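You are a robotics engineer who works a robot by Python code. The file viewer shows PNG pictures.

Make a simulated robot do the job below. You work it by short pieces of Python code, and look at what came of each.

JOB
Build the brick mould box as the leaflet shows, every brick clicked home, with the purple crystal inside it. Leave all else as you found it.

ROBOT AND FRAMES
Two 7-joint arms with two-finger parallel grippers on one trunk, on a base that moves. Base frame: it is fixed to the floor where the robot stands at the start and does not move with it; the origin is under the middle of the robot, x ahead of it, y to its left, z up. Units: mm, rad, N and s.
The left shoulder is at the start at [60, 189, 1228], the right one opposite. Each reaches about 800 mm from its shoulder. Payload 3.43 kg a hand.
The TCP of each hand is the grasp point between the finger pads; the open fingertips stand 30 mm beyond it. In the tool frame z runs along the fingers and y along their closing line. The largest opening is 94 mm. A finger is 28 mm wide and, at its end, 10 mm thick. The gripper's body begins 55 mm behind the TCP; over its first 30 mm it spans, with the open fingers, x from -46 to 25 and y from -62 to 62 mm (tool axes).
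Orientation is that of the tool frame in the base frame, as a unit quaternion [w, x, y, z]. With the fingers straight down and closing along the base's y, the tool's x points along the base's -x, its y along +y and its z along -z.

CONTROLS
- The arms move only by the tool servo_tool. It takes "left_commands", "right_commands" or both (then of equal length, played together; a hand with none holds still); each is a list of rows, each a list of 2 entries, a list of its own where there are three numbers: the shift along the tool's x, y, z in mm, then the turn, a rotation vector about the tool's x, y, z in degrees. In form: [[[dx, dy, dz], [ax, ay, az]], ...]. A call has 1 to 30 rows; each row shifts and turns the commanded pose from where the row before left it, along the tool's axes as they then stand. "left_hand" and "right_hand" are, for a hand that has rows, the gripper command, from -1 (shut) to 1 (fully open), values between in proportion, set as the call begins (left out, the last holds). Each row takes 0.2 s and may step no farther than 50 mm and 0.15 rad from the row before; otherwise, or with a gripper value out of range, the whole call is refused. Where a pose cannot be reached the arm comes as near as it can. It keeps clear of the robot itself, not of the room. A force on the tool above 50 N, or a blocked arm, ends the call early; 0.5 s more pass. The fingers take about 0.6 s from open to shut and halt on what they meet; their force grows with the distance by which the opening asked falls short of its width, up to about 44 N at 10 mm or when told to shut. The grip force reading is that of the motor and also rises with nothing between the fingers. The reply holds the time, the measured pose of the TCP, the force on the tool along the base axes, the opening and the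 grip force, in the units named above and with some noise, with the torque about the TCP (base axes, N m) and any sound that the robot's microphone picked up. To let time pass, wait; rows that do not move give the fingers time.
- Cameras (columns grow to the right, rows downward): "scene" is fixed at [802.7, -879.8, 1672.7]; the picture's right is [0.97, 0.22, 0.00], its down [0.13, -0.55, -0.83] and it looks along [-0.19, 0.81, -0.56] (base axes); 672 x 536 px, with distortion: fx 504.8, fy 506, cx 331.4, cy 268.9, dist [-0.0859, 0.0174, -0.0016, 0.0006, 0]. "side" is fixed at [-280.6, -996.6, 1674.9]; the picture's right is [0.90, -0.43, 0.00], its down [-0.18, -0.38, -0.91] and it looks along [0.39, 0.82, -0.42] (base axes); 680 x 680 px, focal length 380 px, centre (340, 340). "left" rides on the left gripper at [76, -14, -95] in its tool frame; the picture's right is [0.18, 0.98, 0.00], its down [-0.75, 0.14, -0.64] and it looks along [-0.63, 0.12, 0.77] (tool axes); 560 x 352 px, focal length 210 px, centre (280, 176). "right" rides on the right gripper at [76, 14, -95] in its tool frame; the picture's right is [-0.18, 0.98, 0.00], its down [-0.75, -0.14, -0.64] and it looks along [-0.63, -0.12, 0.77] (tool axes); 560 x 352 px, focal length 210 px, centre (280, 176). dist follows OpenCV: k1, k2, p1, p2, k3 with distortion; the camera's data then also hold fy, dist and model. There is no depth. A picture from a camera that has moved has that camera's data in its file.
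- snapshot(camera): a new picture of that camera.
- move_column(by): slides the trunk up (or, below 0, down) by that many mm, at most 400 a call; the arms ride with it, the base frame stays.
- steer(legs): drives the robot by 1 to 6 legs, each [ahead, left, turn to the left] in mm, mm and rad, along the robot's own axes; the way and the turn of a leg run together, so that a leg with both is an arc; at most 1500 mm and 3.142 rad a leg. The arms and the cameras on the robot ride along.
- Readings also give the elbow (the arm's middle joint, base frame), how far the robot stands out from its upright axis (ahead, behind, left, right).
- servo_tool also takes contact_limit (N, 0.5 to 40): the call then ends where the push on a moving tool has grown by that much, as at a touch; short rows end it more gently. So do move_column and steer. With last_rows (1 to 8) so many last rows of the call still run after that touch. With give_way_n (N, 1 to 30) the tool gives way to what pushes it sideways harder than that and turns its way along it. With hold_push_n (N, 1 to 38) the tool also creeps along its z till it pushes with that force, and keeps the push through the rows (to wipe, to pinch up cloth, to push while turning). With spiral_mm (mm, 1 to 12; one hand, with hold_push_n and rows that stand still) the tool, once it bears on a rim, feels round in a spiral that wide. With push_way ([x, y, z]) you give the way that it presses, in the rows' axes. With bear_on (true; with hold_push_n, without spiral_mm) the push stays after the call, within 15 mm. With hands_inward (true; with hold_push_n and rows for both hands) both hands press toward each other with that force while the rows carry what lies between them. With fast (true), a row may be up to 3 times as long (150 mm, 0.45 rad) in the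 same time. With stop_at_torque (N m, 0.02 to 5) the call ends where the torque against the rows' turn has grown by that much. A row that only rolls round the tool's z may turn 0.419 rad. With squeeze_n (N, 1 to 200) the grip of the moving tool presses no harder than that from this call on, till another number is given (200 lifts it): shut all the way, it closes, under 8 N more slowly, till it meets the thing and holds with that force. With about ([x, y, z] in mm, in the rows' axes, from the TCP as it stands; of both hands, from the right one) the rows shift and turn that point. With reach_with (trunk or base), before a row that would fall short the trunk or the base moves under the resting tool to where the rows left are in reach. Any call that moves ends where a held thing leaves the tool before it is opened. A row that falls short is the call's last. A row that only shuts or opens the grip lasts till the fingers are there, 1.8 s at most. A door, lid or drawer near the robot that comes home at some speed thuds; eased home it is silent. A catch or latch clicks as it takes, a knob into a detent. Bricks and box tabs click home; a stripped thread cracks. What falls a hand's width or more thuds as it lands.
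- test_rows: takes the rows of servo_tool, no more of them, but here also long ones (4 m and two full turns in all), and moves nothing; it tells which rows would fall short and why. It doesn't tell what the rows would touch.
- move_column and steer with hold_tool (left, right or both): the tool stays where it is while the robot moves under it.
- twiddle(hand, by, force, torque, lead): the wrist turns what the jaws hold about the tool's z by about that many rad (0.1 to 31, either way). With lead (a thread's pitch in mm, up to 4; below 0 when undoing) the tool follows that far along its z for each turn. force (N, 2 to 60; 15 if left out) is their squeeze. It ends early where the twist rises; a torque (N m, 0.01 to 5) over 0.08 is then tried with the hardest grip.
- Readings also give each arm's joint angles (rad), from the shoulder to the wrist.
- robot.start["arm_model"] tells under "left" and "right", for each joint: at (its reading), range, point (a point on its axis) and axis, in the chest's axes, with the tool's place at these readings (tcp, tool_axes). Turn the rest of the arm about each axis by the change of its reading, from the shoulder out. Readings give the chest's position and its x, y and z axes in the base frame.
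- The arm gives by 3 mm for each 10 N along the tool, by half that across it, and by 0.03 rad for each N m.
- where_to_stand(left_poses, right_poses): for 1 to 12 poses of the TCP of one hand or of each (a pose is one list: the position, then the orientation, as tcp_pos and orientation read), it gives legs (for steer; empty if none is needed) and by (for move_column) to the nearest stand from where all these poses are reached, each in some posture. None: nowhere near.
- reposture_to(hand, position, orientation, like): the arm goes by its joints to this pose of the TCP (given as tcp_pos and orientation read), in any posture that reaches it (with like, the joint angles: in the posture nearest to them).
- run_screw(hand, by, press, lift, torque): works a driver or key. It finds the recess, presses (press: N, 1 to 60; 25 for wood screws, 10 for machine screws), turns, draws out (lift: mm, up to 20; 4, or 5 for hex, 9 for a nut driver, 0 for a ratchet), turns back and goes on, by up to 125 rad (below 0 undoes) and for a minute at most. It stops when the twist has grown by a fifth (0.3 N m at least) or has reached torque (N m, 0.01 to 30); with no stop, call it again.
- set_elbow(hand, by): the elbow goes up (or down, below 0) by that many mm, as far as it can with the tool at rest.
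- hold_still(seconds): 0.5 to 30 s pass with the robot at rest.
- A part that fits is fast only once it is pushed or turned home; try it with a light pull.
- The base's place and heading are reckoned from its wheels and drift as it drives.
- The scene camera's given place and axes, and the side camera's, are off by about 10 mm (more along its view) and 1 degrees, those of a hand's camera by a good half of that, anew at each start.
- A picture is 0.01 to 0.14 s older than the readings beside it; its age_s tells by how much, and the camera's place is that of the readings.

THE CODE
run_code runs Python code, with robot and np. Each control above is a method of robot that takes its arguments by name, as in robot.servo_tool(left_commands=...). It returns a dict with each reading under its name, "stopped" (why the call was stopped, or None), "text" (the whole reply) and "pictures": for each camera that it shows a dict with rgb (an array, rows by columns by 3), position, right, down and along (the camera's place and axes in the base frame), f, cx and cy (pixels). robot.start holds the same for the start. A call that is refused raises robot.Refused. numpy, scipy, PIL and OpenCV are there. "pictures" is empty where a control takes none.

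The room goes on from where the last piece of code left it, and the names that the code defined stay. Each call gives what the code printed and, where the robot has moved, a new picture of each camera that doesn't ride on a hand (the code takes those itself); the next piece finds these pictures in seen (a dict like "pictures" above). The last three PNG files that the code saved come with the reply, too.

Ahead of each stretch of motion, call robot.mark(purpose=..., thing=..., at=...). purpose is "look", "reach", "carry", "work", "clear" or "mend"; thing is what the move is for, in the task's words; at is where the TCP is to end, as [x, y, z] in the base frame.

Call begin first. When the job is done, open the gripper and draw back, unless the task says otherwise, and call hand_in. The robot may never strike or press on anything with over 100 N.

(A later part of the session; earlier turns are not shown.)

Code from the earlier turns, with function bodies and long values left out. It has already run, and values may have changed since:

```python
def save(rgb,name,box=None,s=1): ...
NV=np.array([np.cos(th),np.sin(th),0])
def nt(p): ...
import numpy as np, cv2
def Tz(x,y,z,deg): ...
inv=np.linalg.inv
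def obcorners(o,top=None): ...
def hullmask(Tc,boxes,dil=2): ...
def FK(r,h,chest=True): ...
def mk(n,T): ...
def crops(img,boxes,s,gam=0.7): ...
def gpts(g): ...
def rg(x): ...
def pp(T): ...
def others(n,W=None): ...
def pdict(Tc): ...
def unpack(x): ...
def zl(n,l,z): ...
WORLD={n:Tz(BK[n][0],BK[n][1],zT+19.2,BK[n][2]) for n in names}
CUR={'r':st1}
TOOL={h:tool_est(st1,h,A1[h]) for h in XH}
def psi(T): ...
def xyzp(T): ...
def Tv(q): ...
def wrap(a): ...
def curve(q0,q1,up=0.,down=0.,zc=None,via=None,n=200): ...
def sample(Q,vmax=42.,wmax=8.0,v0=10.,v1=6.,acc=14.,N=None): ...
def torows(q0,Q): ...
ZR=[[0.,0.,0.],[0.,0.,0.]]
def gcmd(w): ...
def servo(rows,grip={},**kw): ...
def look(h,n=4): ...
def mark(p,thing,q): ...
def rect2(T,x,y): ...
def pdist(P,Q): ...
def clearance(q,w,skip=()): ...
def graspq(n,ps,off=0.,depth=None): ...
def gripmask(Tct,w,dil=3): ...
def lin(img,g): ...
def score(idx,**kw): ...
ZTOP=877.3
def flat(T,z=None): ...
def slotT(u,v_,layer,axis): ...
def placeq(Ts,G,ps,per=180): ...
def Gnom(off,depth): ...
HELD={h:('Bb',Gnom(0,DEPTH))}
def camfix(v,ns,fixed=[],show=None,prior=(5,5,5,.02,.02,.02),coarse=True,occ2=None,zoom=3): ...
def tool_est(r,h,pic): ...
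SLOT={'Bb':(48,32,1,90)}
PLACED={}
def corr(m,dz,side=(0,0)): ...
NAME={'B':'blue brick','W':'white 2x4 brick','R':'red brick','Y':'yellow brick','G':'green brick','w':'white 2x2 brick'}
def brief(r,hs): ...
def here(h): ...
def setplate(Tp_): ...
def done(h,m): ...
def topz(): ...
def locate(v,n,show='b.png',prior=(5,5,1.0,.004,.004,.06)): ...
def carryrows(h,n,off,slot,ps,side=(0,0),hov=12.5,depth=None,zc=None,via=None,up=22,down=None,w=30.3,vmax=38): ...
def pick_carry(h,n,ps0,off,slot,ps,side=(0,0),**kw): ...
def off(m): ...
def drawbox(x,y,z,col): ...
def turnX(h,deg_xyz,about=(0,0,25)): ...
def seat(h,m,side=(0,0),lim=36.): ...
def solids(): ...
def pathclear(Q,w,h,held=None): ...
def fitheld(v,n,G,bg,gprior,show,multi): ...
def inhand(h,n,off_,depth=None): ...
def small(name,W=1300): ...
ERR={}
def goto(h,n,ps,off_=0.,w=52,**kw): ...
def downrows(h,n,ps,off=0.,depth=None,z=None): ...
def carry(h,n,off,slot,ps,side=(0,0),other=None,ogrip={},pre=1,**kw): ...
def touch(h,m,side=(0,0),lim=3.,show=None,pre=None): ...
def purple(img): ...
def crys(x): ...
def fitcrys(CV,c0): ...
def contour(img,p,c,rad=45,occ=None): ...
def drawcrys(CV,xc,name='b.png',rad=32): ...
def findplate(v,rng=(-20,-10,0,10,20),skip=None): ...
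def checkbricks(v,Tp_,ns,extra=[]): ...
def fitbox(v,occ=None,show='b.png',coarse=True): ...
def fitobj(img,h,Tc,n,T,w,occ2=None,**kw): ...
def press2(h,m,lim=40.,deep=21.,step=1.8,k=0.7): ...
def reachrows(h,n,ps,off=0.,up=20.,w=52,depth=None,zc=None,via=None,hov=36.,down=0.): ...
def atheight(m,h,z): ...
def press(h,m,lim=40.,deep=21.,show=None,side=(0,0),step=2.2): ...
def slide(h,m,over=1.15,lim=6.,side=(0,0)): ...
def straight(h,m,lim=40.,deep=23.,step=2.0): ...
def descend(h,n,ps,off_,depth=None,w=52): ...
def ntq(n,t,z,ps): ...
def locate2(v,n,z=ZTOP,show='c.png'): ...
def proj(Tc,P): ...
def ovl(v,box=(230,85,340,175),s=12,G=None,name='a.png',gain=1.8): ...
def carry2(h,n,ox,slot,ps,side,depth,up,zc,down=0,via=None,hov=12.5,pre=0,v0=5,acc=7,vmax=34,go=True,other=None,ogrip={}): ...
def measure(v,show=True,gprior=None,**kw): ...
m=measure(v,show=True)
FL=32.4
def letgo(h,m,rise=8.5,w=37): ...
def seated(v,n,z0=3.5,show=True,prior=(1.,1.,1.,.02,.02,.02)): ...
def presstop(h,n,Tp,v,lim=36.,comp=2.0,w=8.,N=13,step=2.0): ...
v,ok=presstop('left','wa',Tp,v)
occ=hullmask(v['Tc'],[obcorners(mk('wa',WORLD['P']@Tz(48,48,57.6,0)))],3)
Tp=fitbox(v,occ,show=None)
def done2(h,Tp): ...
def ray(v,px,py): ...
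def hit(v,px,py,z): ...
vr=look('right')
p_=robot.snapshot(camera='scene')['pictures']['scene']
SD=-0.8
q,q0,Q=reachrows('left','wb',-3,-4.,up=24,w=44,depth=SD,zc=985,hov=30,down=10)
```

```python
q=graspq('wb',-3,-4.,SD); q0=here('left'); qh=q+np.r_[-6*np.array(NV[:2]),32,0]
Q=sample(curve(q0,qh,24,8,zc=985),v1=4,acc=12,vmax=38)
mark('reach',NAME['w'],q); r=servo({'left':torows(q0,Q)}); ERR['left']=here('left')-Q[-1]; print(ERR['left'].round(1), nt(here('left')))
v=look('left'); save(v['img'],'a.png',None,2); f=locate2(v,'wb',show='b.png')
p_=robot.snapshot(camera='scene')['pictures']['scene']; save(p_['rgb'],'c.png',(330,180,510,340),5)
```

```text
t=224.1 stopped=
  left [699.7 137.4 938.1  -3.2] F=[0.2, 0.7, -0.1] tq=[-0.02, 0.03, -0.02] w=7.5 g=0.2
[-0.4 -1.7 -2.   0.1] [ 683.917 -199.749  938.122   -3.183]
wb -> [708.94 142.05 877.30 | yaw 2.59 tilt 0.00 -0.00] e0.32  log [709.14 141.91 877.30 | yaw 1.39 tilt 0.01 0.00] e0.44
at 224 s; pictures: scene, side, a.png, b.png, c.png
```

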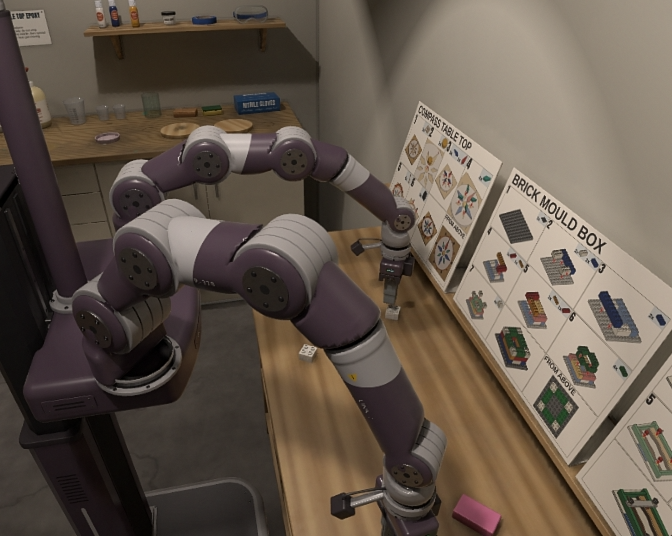

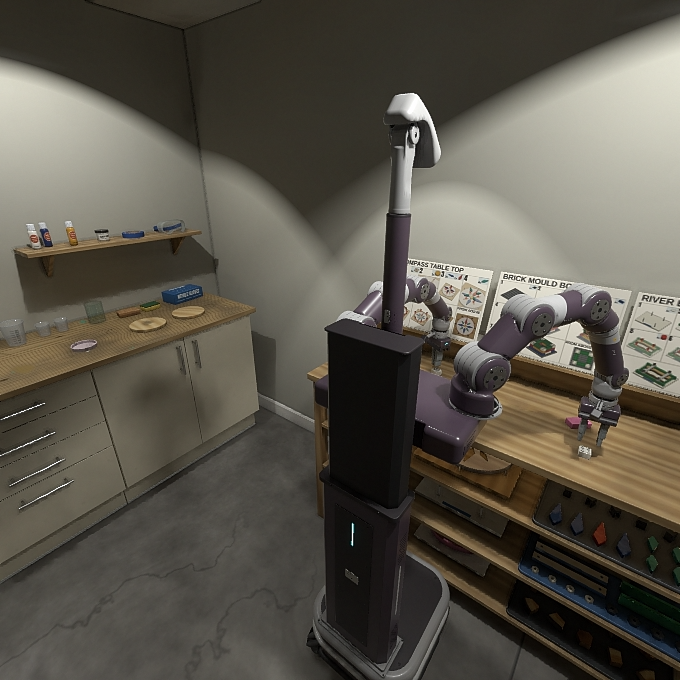

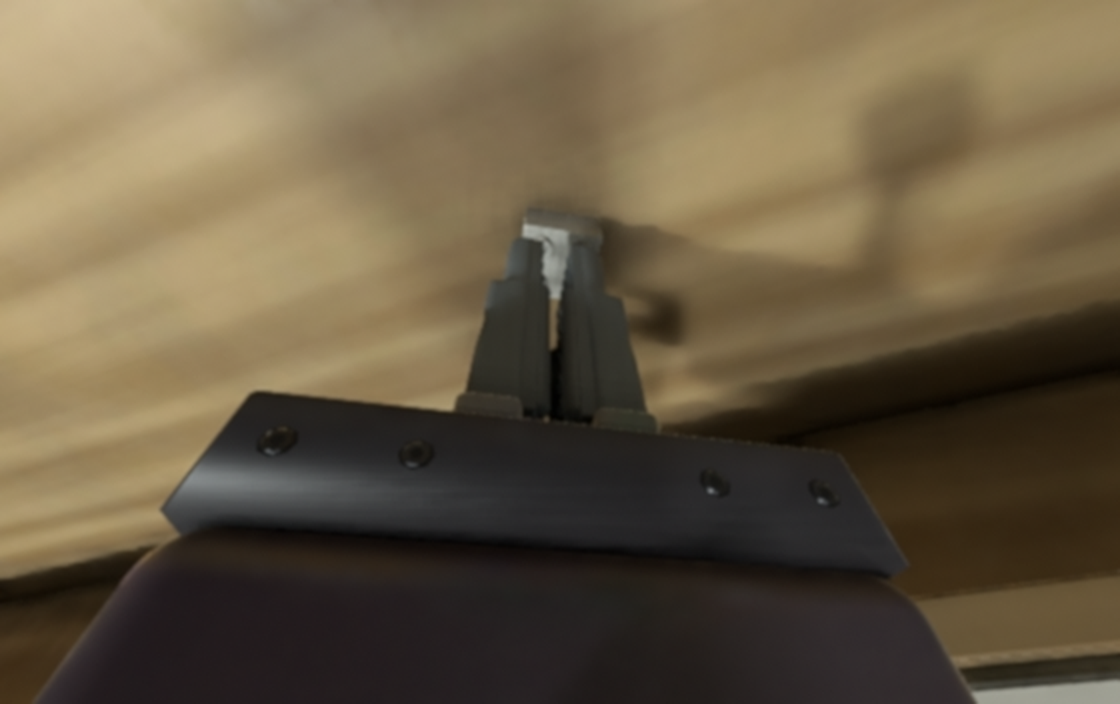

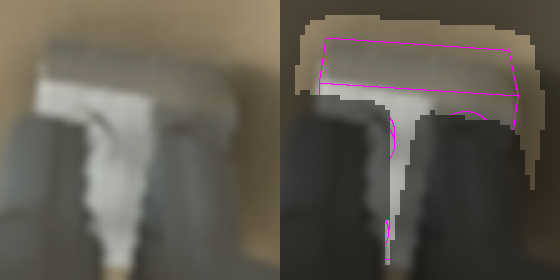

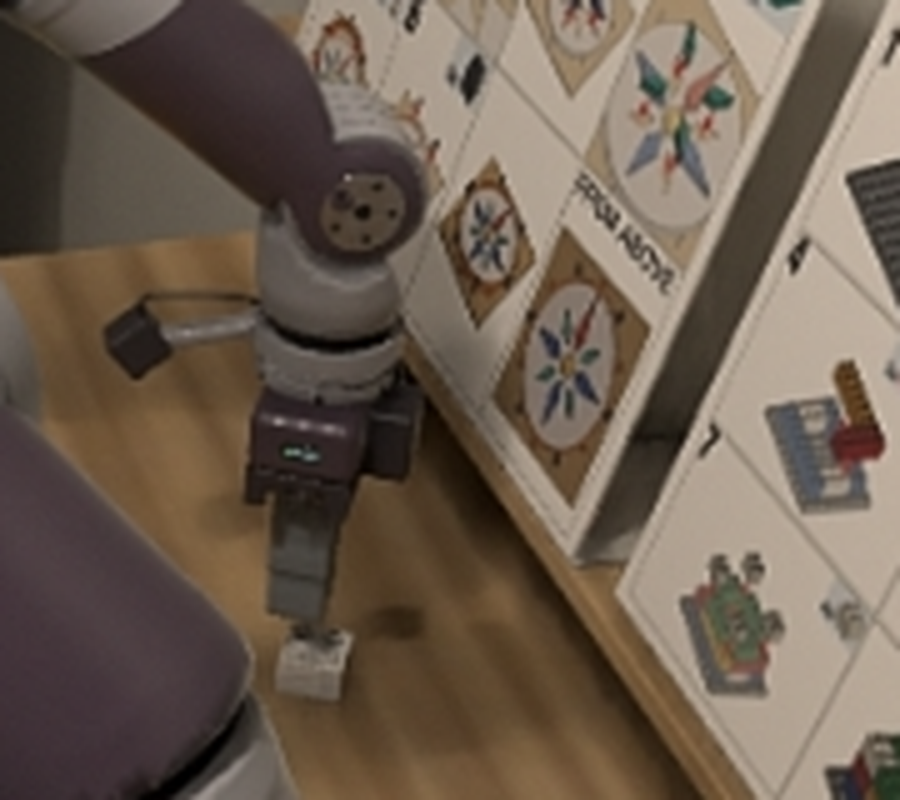

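```python
WORLD['wb']=Tz(708.9,141.7,ZTOP,-3.1)
ERR['left']=ERR['left']*[.8,.8,.6,0]
q,rows=downrows('left','wb',-3,-4.,SD,z=ZTOP); print(q,np.round(rows,1)[:,0])
mark('reach',NAME['w'],q); r=servo({'left':rows},{'left':gcmd(44)},contact_limit=5.)
v=look('left'); print(xyzp(v['tool'])); save(v['img'],'a.png',None,2)
ox,dep,G=inhand('left','wb',-4.,SD); print(ox,dep,'kin',ZTOP+30-TOOL['left'][2,3])
```

```text
[704.906 141.916 908.1    -3.1  ] [[-4.7  3.6  4.7]
 [-0.8  0.6 13.8]
 [-0.   0.   8.9]
 [-0.   0.   3. ]]
t=225.9 stopped=
  left [704.4 141.6 905.7  -3.2] F=[0.6, -0.6, 0.2] tq=[0.01, 0.0, -0.04] w=44.4 g=0.0
[704.144 141.147 906.145  -3.213]
 in hand [-6.39 -0.07 28.39 | yaw -0.60 tilt -0.64 -0.12] e0.30
-6.387892716844931 1.6092785034046528 kin 1.1548938465135734
at 226 s; pictures: scene, side, a.png, c.png
```

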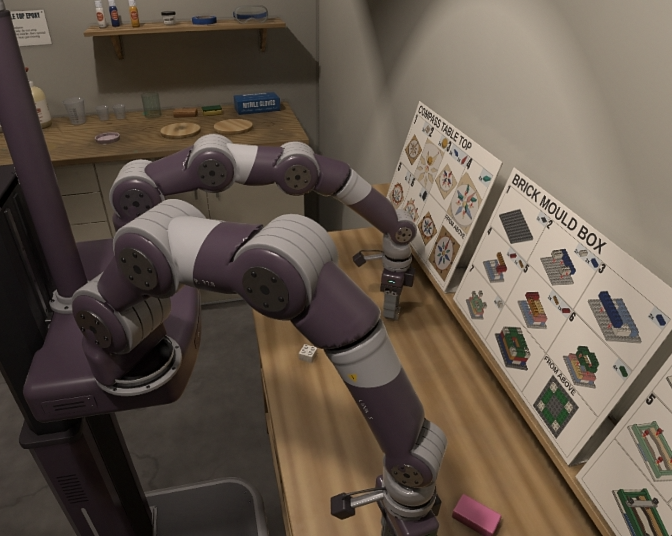

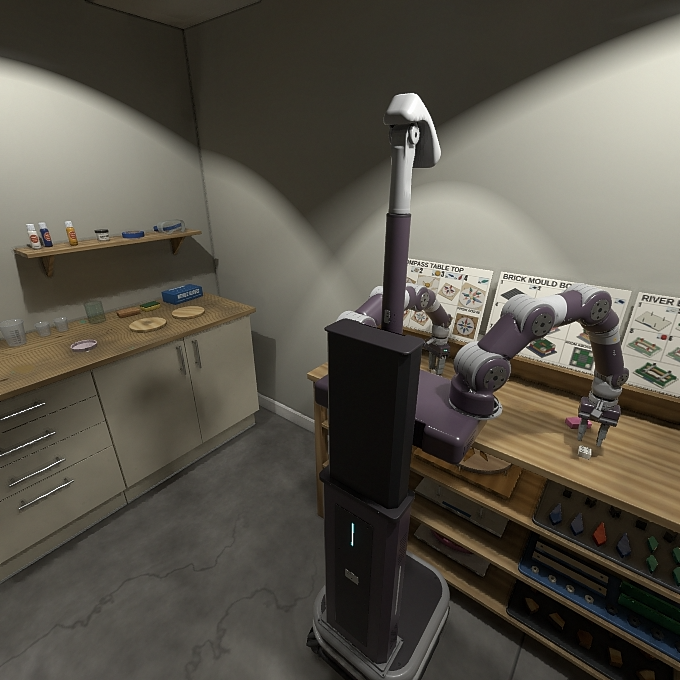

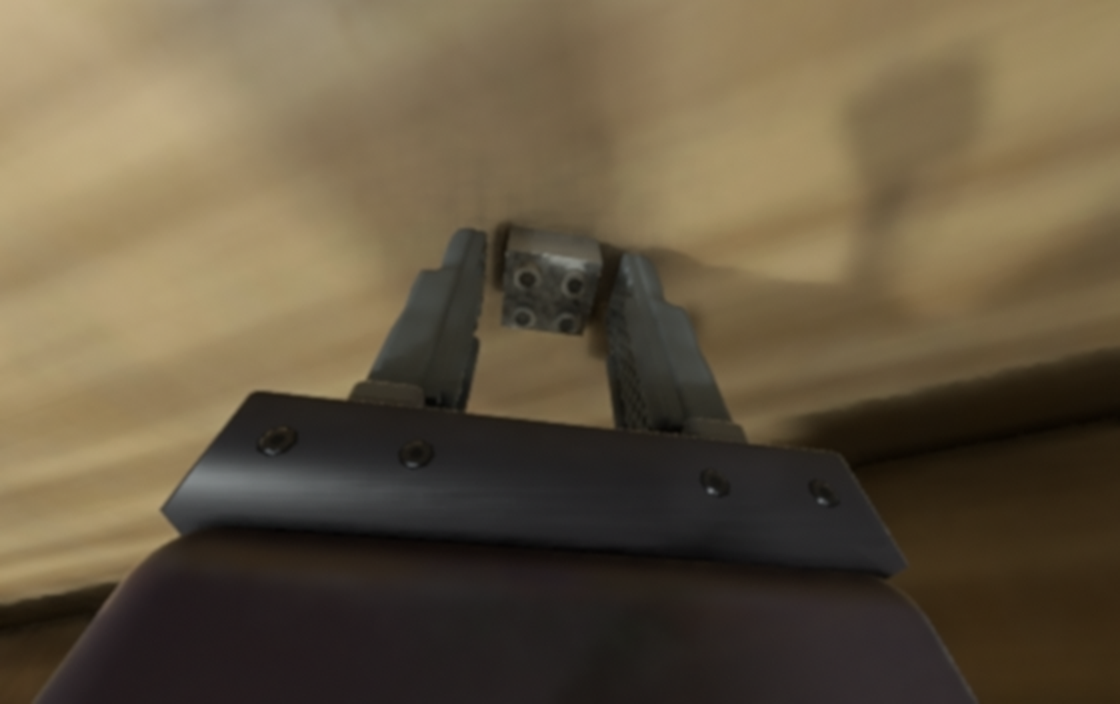

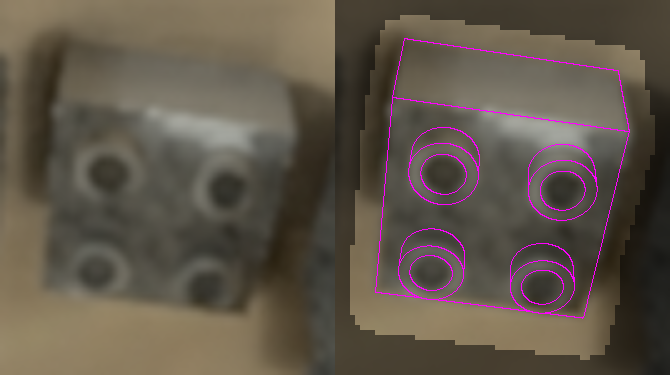

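```python
r=servo({'left':[[[-1.5,0.,-1.7],[0.,0.,0.]]]})
v=look('left'); ox,dep,G=inhand('left','wb',-4.,0.); print(ox,dep,'kin',ZTOP+30-TOOL['left'][2,3], ZTOP+30-v['tool'][2,3])
```

```text
t=226.5 stopped=
  left [707.3 141.4 906.5  -3.2] F=[0.1, -0.4, 0.2] tq=[0.01, 0.03, 0.02] w=44.4 g=0.0
 in hand [-3.68 0.31 29.05 | yaw 0.95 tilt -0.46 -0.17] e0.23
-3.683841069743721 0.9506086654176897 kin -0.42012614271777693 -0.42012614271777693
at 227 s; pictures: scene, side, c.png
```

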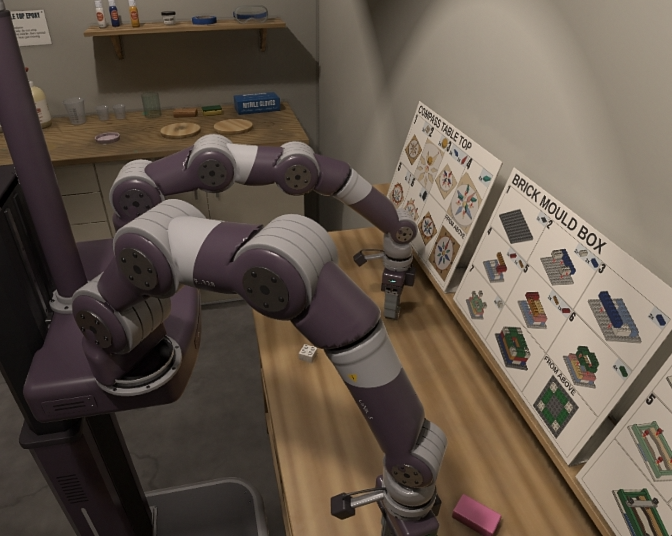

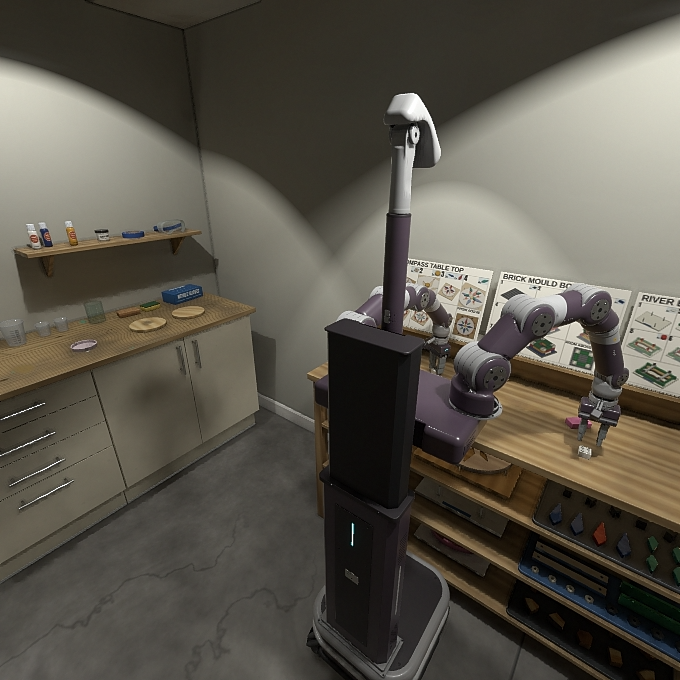

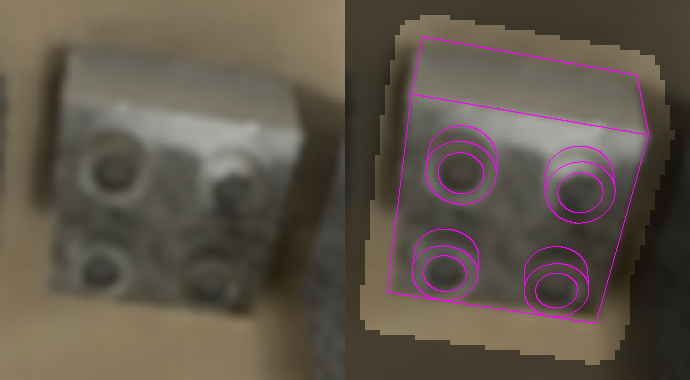

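```python
v=carry2('left','wb',-4.3,(48,-48,3,0),27,(6,-6),-0.2,up=14,zc=982,down=5,pre=1,v0=4,acc=8,vmax=30)
m=measure(v,multi=True); small('b.png')
```

```text
wb place [510.7 168.7 952.3  27.5] 12 rows; clear [99, 99, 99, 99, 99, 99, 99, 58, 19, 17, 11, 8]
[[208.0, -165.0, 17.0], [208.0, -165.0, 28.0], [202.0, -161.0, 45.0], [185.0, -149.0, 61.0], [164.0, -133.0, 71.0], [141.0, -117.0, 76.0], [118.0, -100.0, 80.0], [95.0, -84.0, 81.0], [74.0, -69.0, 81.0], [60.0, -58.0, 79.0], [54.0, -54.0, 73.0], [54.0, -54.0, 70.0]]
every row is in reach
t=230.3 stopped=
  left [517.3 166.7 967.9  27.4] F=[-0.7, -0.6, 0.0] tq=[0.03, 0.02, 0.0] w=30.7 g=17.0
  err [-1.3  0.7  3.3 -0.1]
    try 0 [-4.74 -0.09 30.21 | yaw 0.17 tilt -0.57 -0.03] 0.66 0.50
    try -2.5 [-4.74 -0.09 30.21 | yaw 0.17 tilt -0.57 -0.03] 0.68 0.50
    try 2.5 [-4.74 -0.07 30.20 | yaw 0.09 tilt -0.51 -0.03] 0.38 0.51
 plate [449.66 191.09 864.11 | yaw 27.50 tilt -0.04 0.20] e0.68 | grip [-4.74 -0.09 30.21 | yaw 0.17 tilt -0.57 -0.03] e0.68 
 OFFSET u,v,z [ 5.63 -4.86 16.33] yaw -0.24 tilt -0.20 -0.33
at 230 s; pictures: scene, side, a.png, b.png
```

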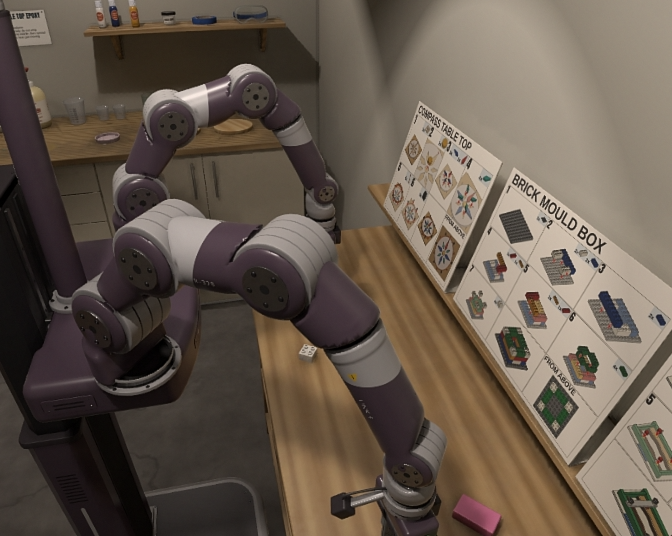

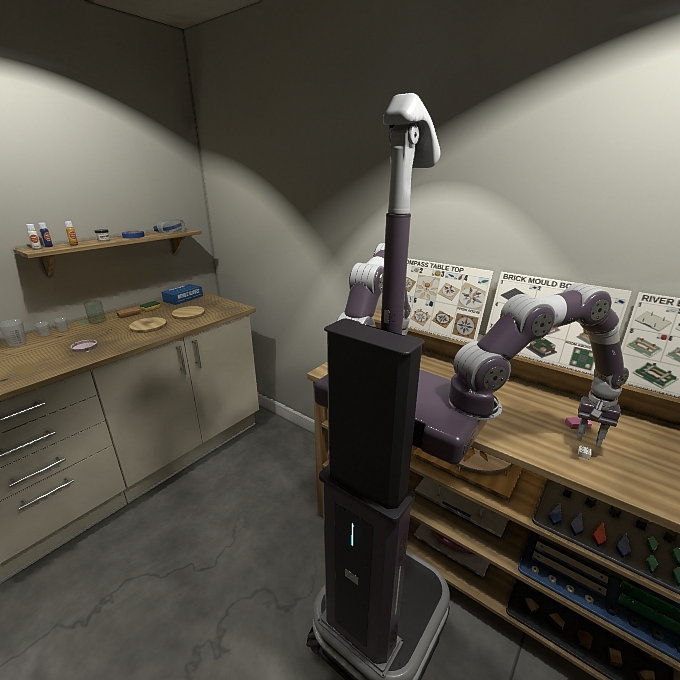

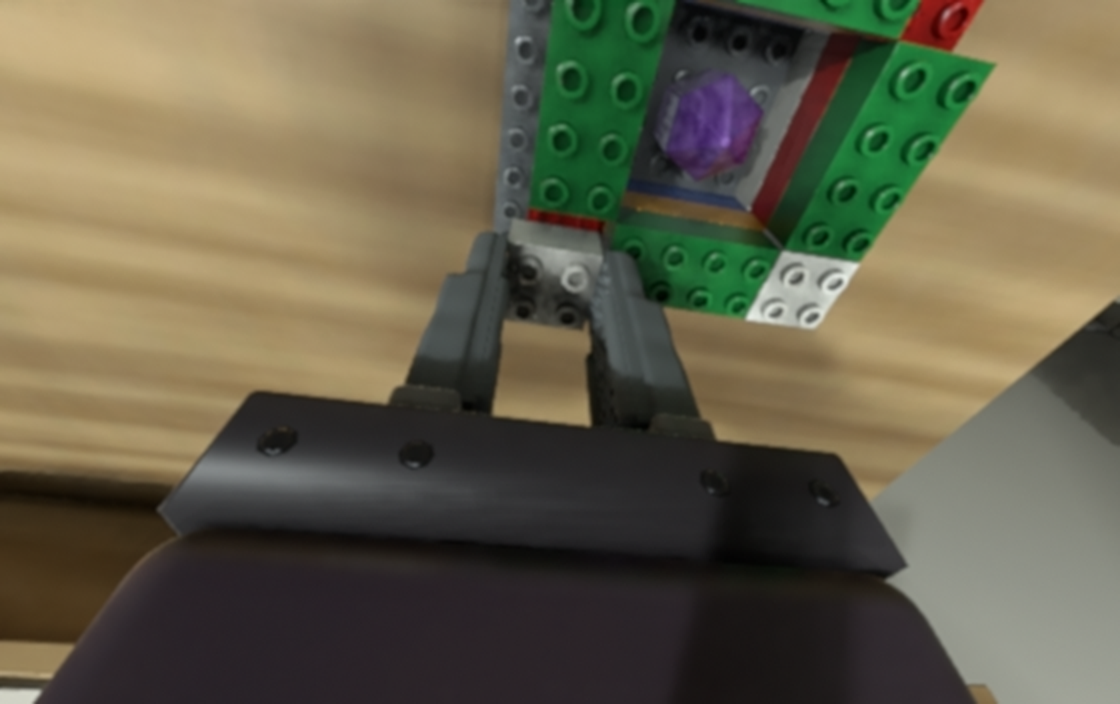

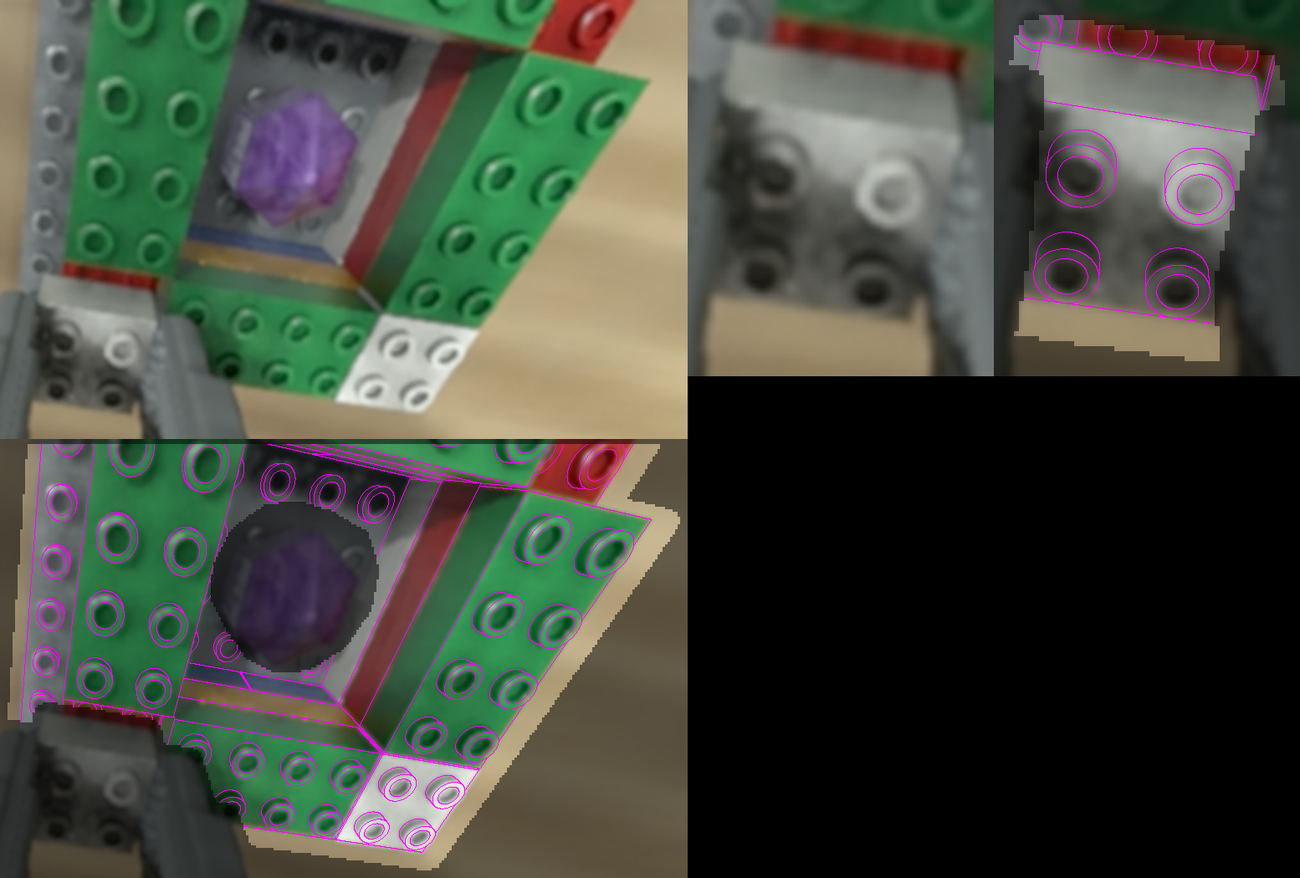

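```python
def corner(h,m,side,lim=4.,k=.3):
    HELD[h]=(HELD[h][0],m['G']); setplate(m['P']); o0=off(m); e=ERR.pop(h,np.zeros(4))*[k,k,0,0]
    zt=57.6+4.4+FL-m['G'][2,3]-57.6   # brick height at which the finger meets the green studs
    q0,qa=corr(m,zt+2.5,side); _,qb=corr(m,zt-6.0,side); qa=qa+e; qb=qb+e
    Q=[q0+(qa-q0)*[.62,.62,.55,.7],qa]+[qa+(qb-qa)*i/5 for i in range(1,6)]
    r=servo({h:torows(q0,Q)},contact_limit=lim)
    v=look(h); m2=measure(v,show=True); small('b.png'); print(' tcp in plate',(inv(m2['P'])@v['tool'])[:3,3].round(2)); return v,m2
v,m=corner('left',m,(-0.5,0.5))
```

```text
t=231.9 stopped=stopped in row 5 (left hand): the force on the tool changed by as much as w
  left [510.8 169.3 958.2  27.8] F=[0.8, -1.8, 1.7] tq=[0.02, -0.04, 0.0] w=30.7 g=17.3
 plate [449.94 191.12 864.19 | yaw 27.58 tilt 0.04 0.21] e0.67 | grip [-4.69 -0.14 30.22 | yaw 0.21 tilt -0.38 -0.05] e0.63 
 OFFSET u,v,z [-0.5   0.24  6.83] yaw 0.04 tilt -0.01 -0.25
 tcp in plate [ 43.   -47.42  94.68]
at 232 s; pictures: scene, side, b.png
```

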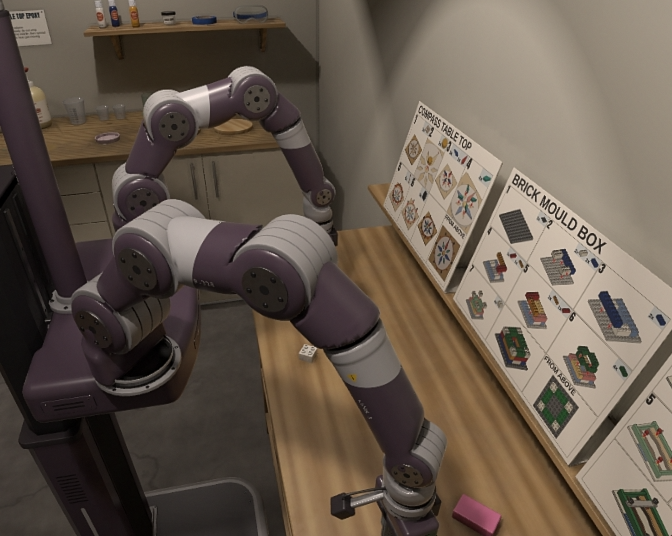

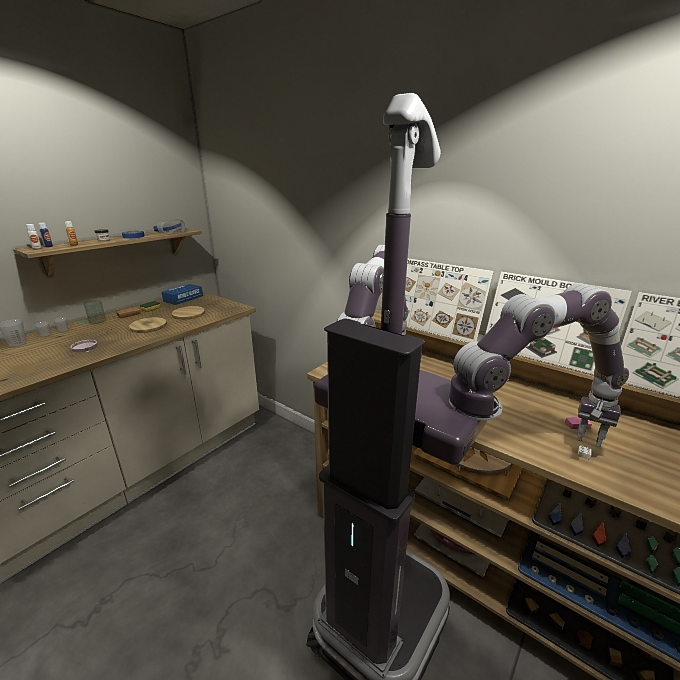

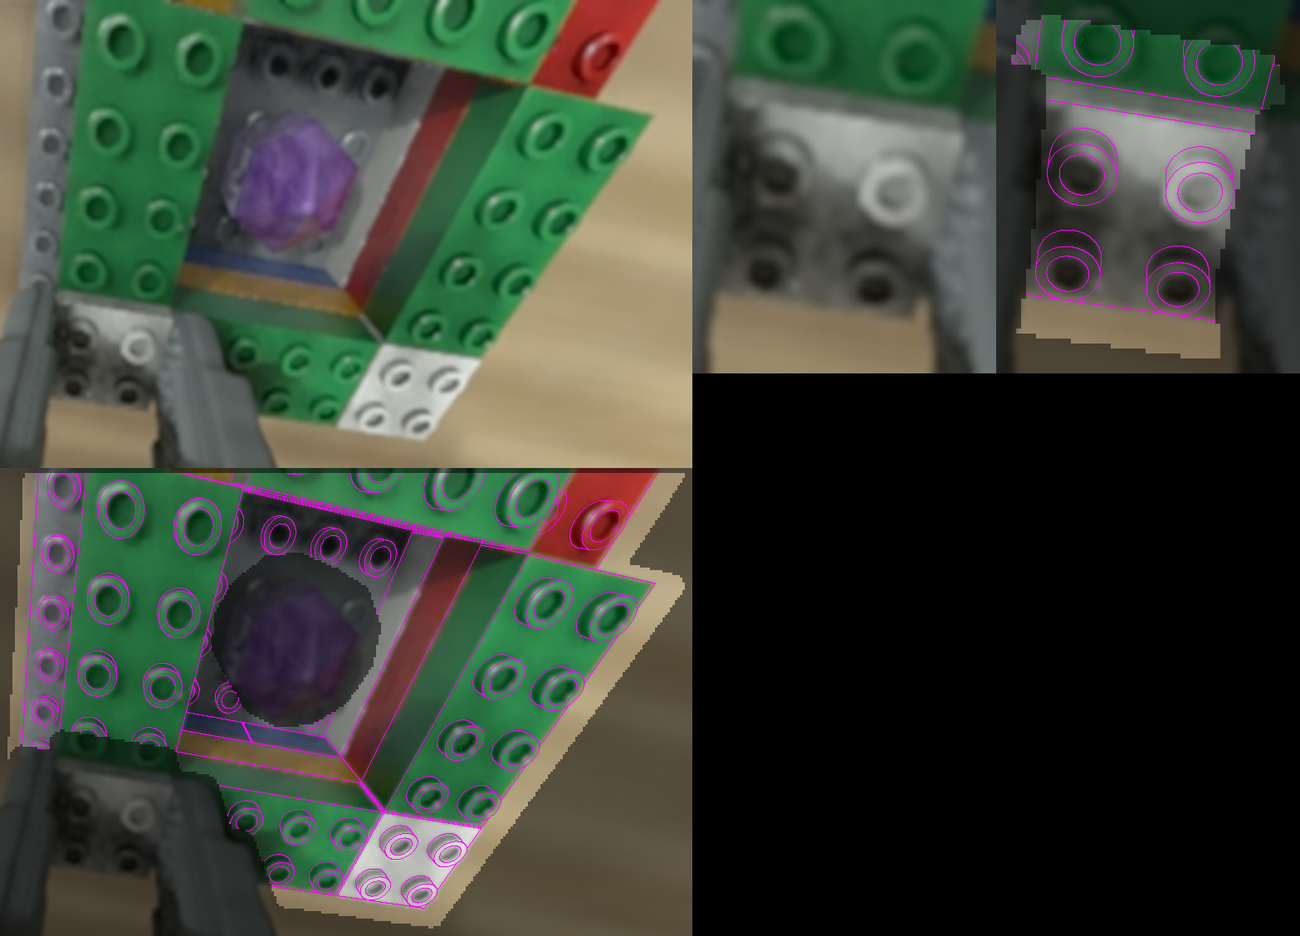

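```python
v=letgo('left',m); save(v['img'],'a.png',None,2)
Tp,E=seated(v,'wb')
def alongray(v,Tp,n,E):
    u,v_,L,ax=SLOT[n]; cam=(inv(Tp@Tz(u,v_,19.2*L,ax))@v['Tc'])[:3,3]; d=E[:3,3]-cam
    for z in (0,3.4,4.4): print('   if z=%.1f:'%z,(cam+d*(z-cam[2])/d[2])[:2].round(2))
alongray(v,Tp,'wb',E)
```

```text
t=233.4 stopped=
  left [515.1 171.2 967.7  27.8] F=[-0.3, -0.2, 0.6] tq=[-0.02, 0.0, 0.01] w=36.7 g=0.1
 plate [449.42 191.76 864.31 | yaw 27.65 tilt 0.01 0.29] e0.66  tcp in plate [ 48.75 -48.13 104.05] psi 0.14
  wb in slot [-0.76 0.22 5.02 | yaw 0.64 tilt 0.77 0.67] e0.72
   if z=0.0: [1.77 0.6 ]
   if z=3.4: [0.05 0.35]
   if z=4.4: [-0.45  0.27]
at 233 s; pictures: scene, side, a.png, b.png
```

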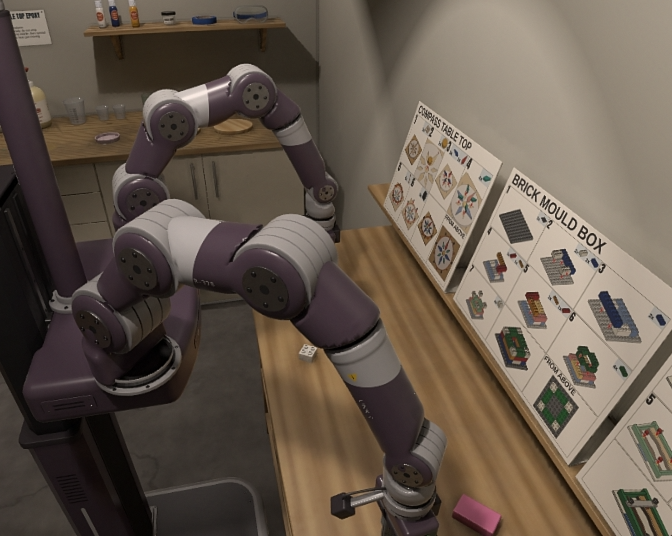

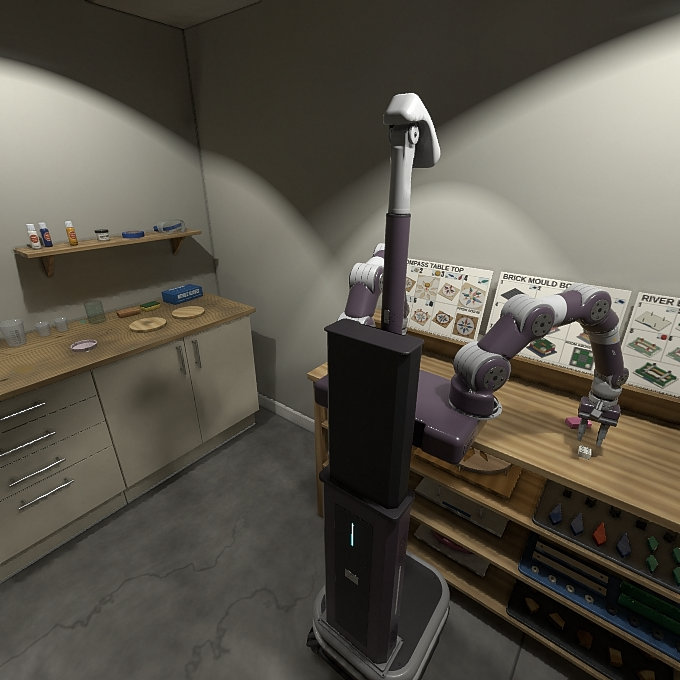

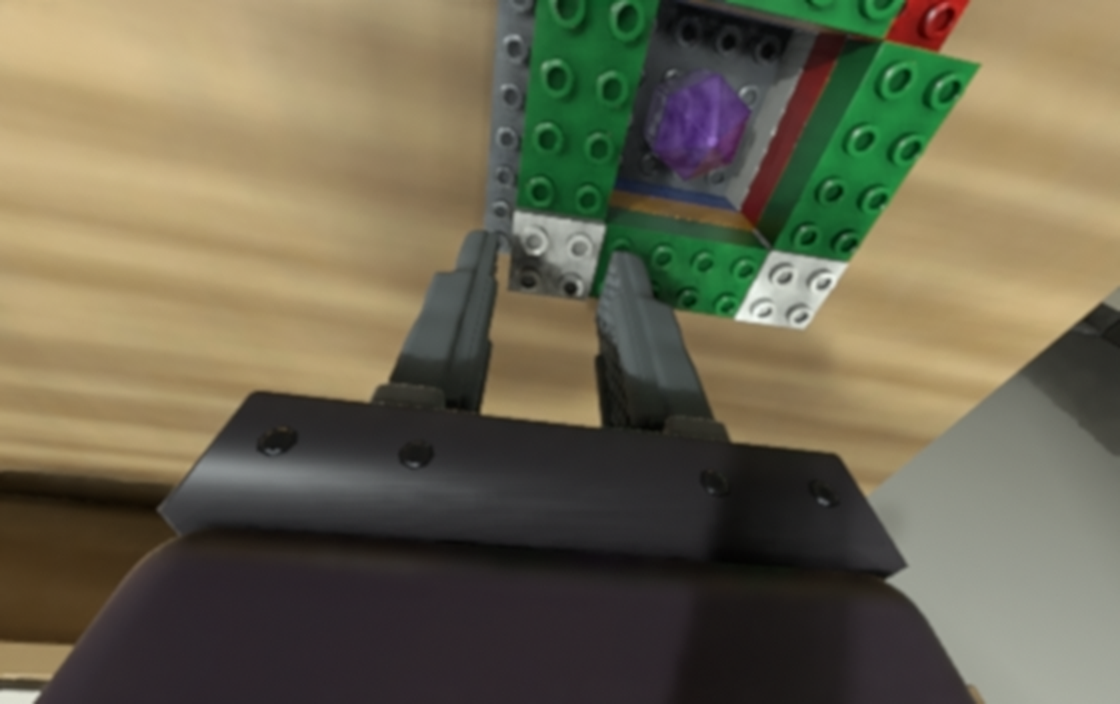

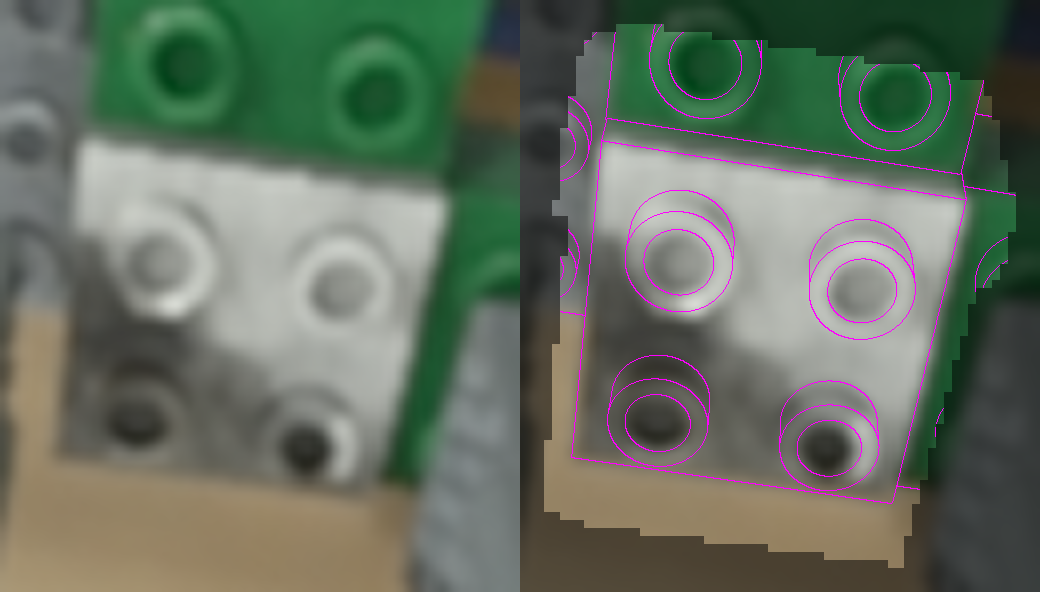

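```python
def presstop(h,n,Tp,v,lim=36.,comp=2.0,w=8.,N=14,step=2.0,back=(9.,13.)):
    setplate(Tp); u,v_,L,ax=SLOT[n]; q0=xyzp(v['tool']); tgt=(Tp@[u,v_,0,1])[:2]
    r=CUR['r']; ch=np.array(r['chest position'][:2]); ax_=np.array(r['chest axes']); sh=ch+60*ax_[0,:2]+(189 if h=='left' else -189)*ax_[1,:2]
    d=(sh-tgt)/np.linalg.norm(sh-tgt); Q=[]
    for k in range(1,N+1):
        q=q0.copy(); q[:2]+=(tgt-q0[:2])*min(1,k/2)*.7+d*comp*max(0,k-4)/(N-4); q[2]-=step*k; Q.append(q)
    mark('work',NAME['w'],np.r_[tgt,864.5+62+FL])
    kw=dict(last_rows=len(back)) if back else {}
    r=servo({h:[ZR]+torows(q0,Q)+[[[0.,0.,-b],[0.,0.,0.]] for b in back]},{h:gcmd(w)},contact_limit=lim,**kw); ok='click' in r['text']; print('CLICK' if ok else 'no click'); print(r['stopped'])
    v=look(h); save(v['img'],'a.png',None,2); return v,ok
v,ok=presstop('left','wb',Tp,v,comp=3.0)
Tp,E=seated(v,'wb',z0=0.); alongray(v,Tp,'wb',E)
```

```text
t=237.9 stopped=
  left [514.3 171.  978.9  27.8] F=[0.0, -0.7, -0.1] tq=[-0.04, 0.03, -0.01] w=7.4 g=0.0
  > a touch in row 15; it went on from row 16
  > heard: click
CLICK
None
 plate [447.49 190.30 864.17 | yaw 27.26 tilt 0.06 0.33] e0.66  tcp in plate [ 50.14 -46.44 115.17] psi 0.54
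  wb in slot [-0.01 -0.19 -0.05 | yaw 0.07 tilt 0.90 -0.44] e0.83
   if z=0.0: [-0.03 -0.2 ]
   if z=3.4: [-1.55 -0.38]
   if z=4.4: [-1.99 -0.44]
at 238 s; pictures: scene, side, a.png, b.png
```

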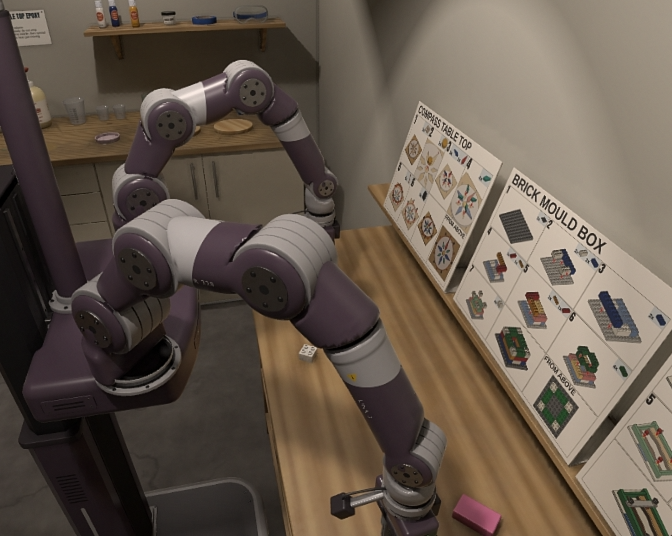

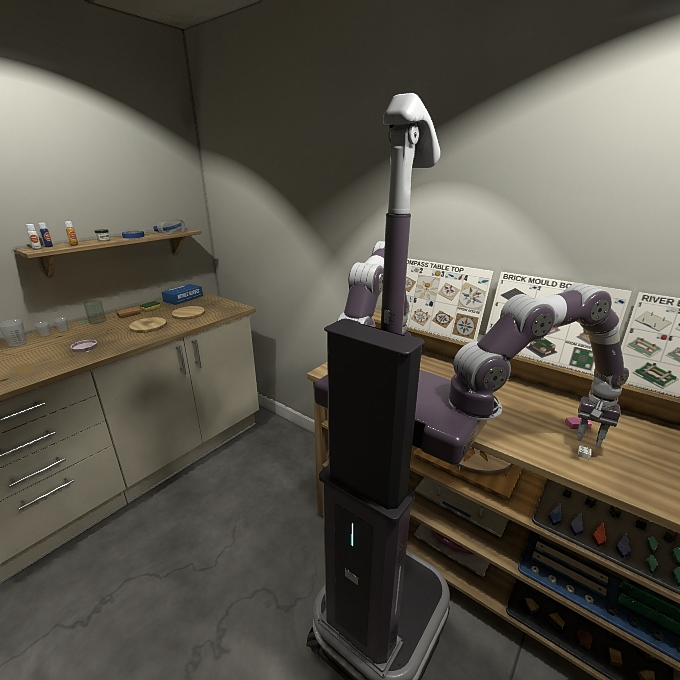

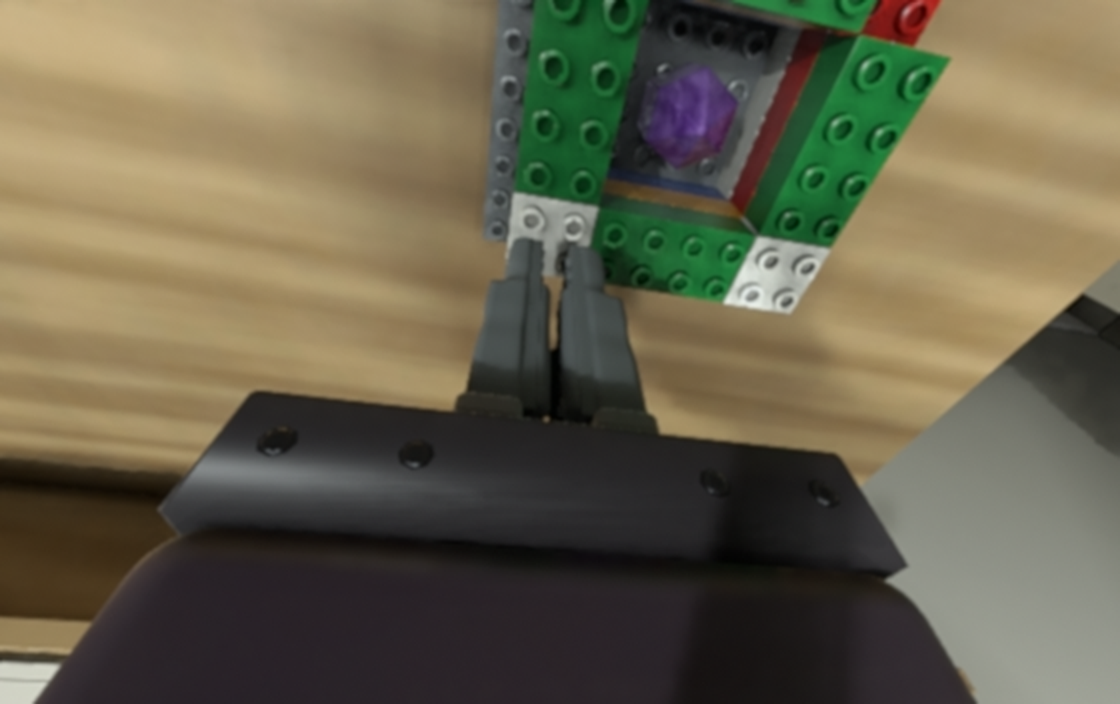

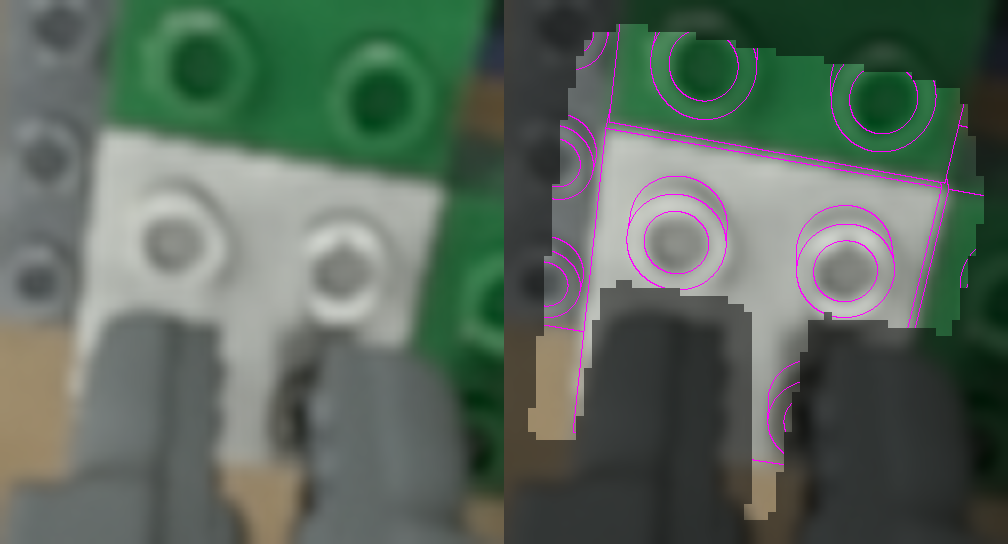

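```python
done2('left',Tp)
q,q0,Q=reachrows('left','wc',-7,-1.,up=0,w=44,depth=SD,zc=982,hov=30,down=8); print(pathclear(Q,44,'left')); print(np.round([nt(a) for a in Q]))
t=robot.test_rows(left_commands=torows(q0,list(Q)+[q]))['text']; print(t)
if 'every row' in t:
    mark('reach',NAME['w'],q); r=servo({'left':torows(q0,Q)},{'left':gcmd(44)}); ERR['left']=here('left')-Q[-1]; print(ERR['left'].round(1))
    v=look('left'); save(v['img'],'a.png',None,2); f=locate2(v,'wc',show='b.png')
```

```text
wc grasp [545.3 -51.3 908.1  -7. ] clear [] 10 rows
[23, 24, 24, 99, 99, 99, 53, 42, 99, 99]
[[ 532.  -92.  980.   26.]
 [ 526. -110.  980.   24.]
 [ 516. -138.  980.   19.]
 [ 504. -172.  978.   13.]
 [ 492. -206.  976.    8.]
 [ 480. -240.  971.    2.]
 [ 469. -272.  964.   -3.]
 [ 462. -293.  954.   -6.]
 [ 461. -296.  942.   -7.]
 [ 461. -296.  938.   -7.]]
every row is in reach
t=240.2 stopped=
  left [545.6 -49.6 940.5  -6.8] F=[-1.0, 0.2, -0.9] tq=[0.02, 0.01, -0.01] w=44.4 g=0.0
[0.  0.7 1.9 0.3]
wc -> [545.35 -52.43 877.31 | yaw -7.28 tilt -0.03 0.00] e0.48  log [545.28 -52.38 877.30 | yaw -7.30 tilt -0.07 0.00] e0.55
at 240 s; pictures: scene, side, a.png, b.png
```

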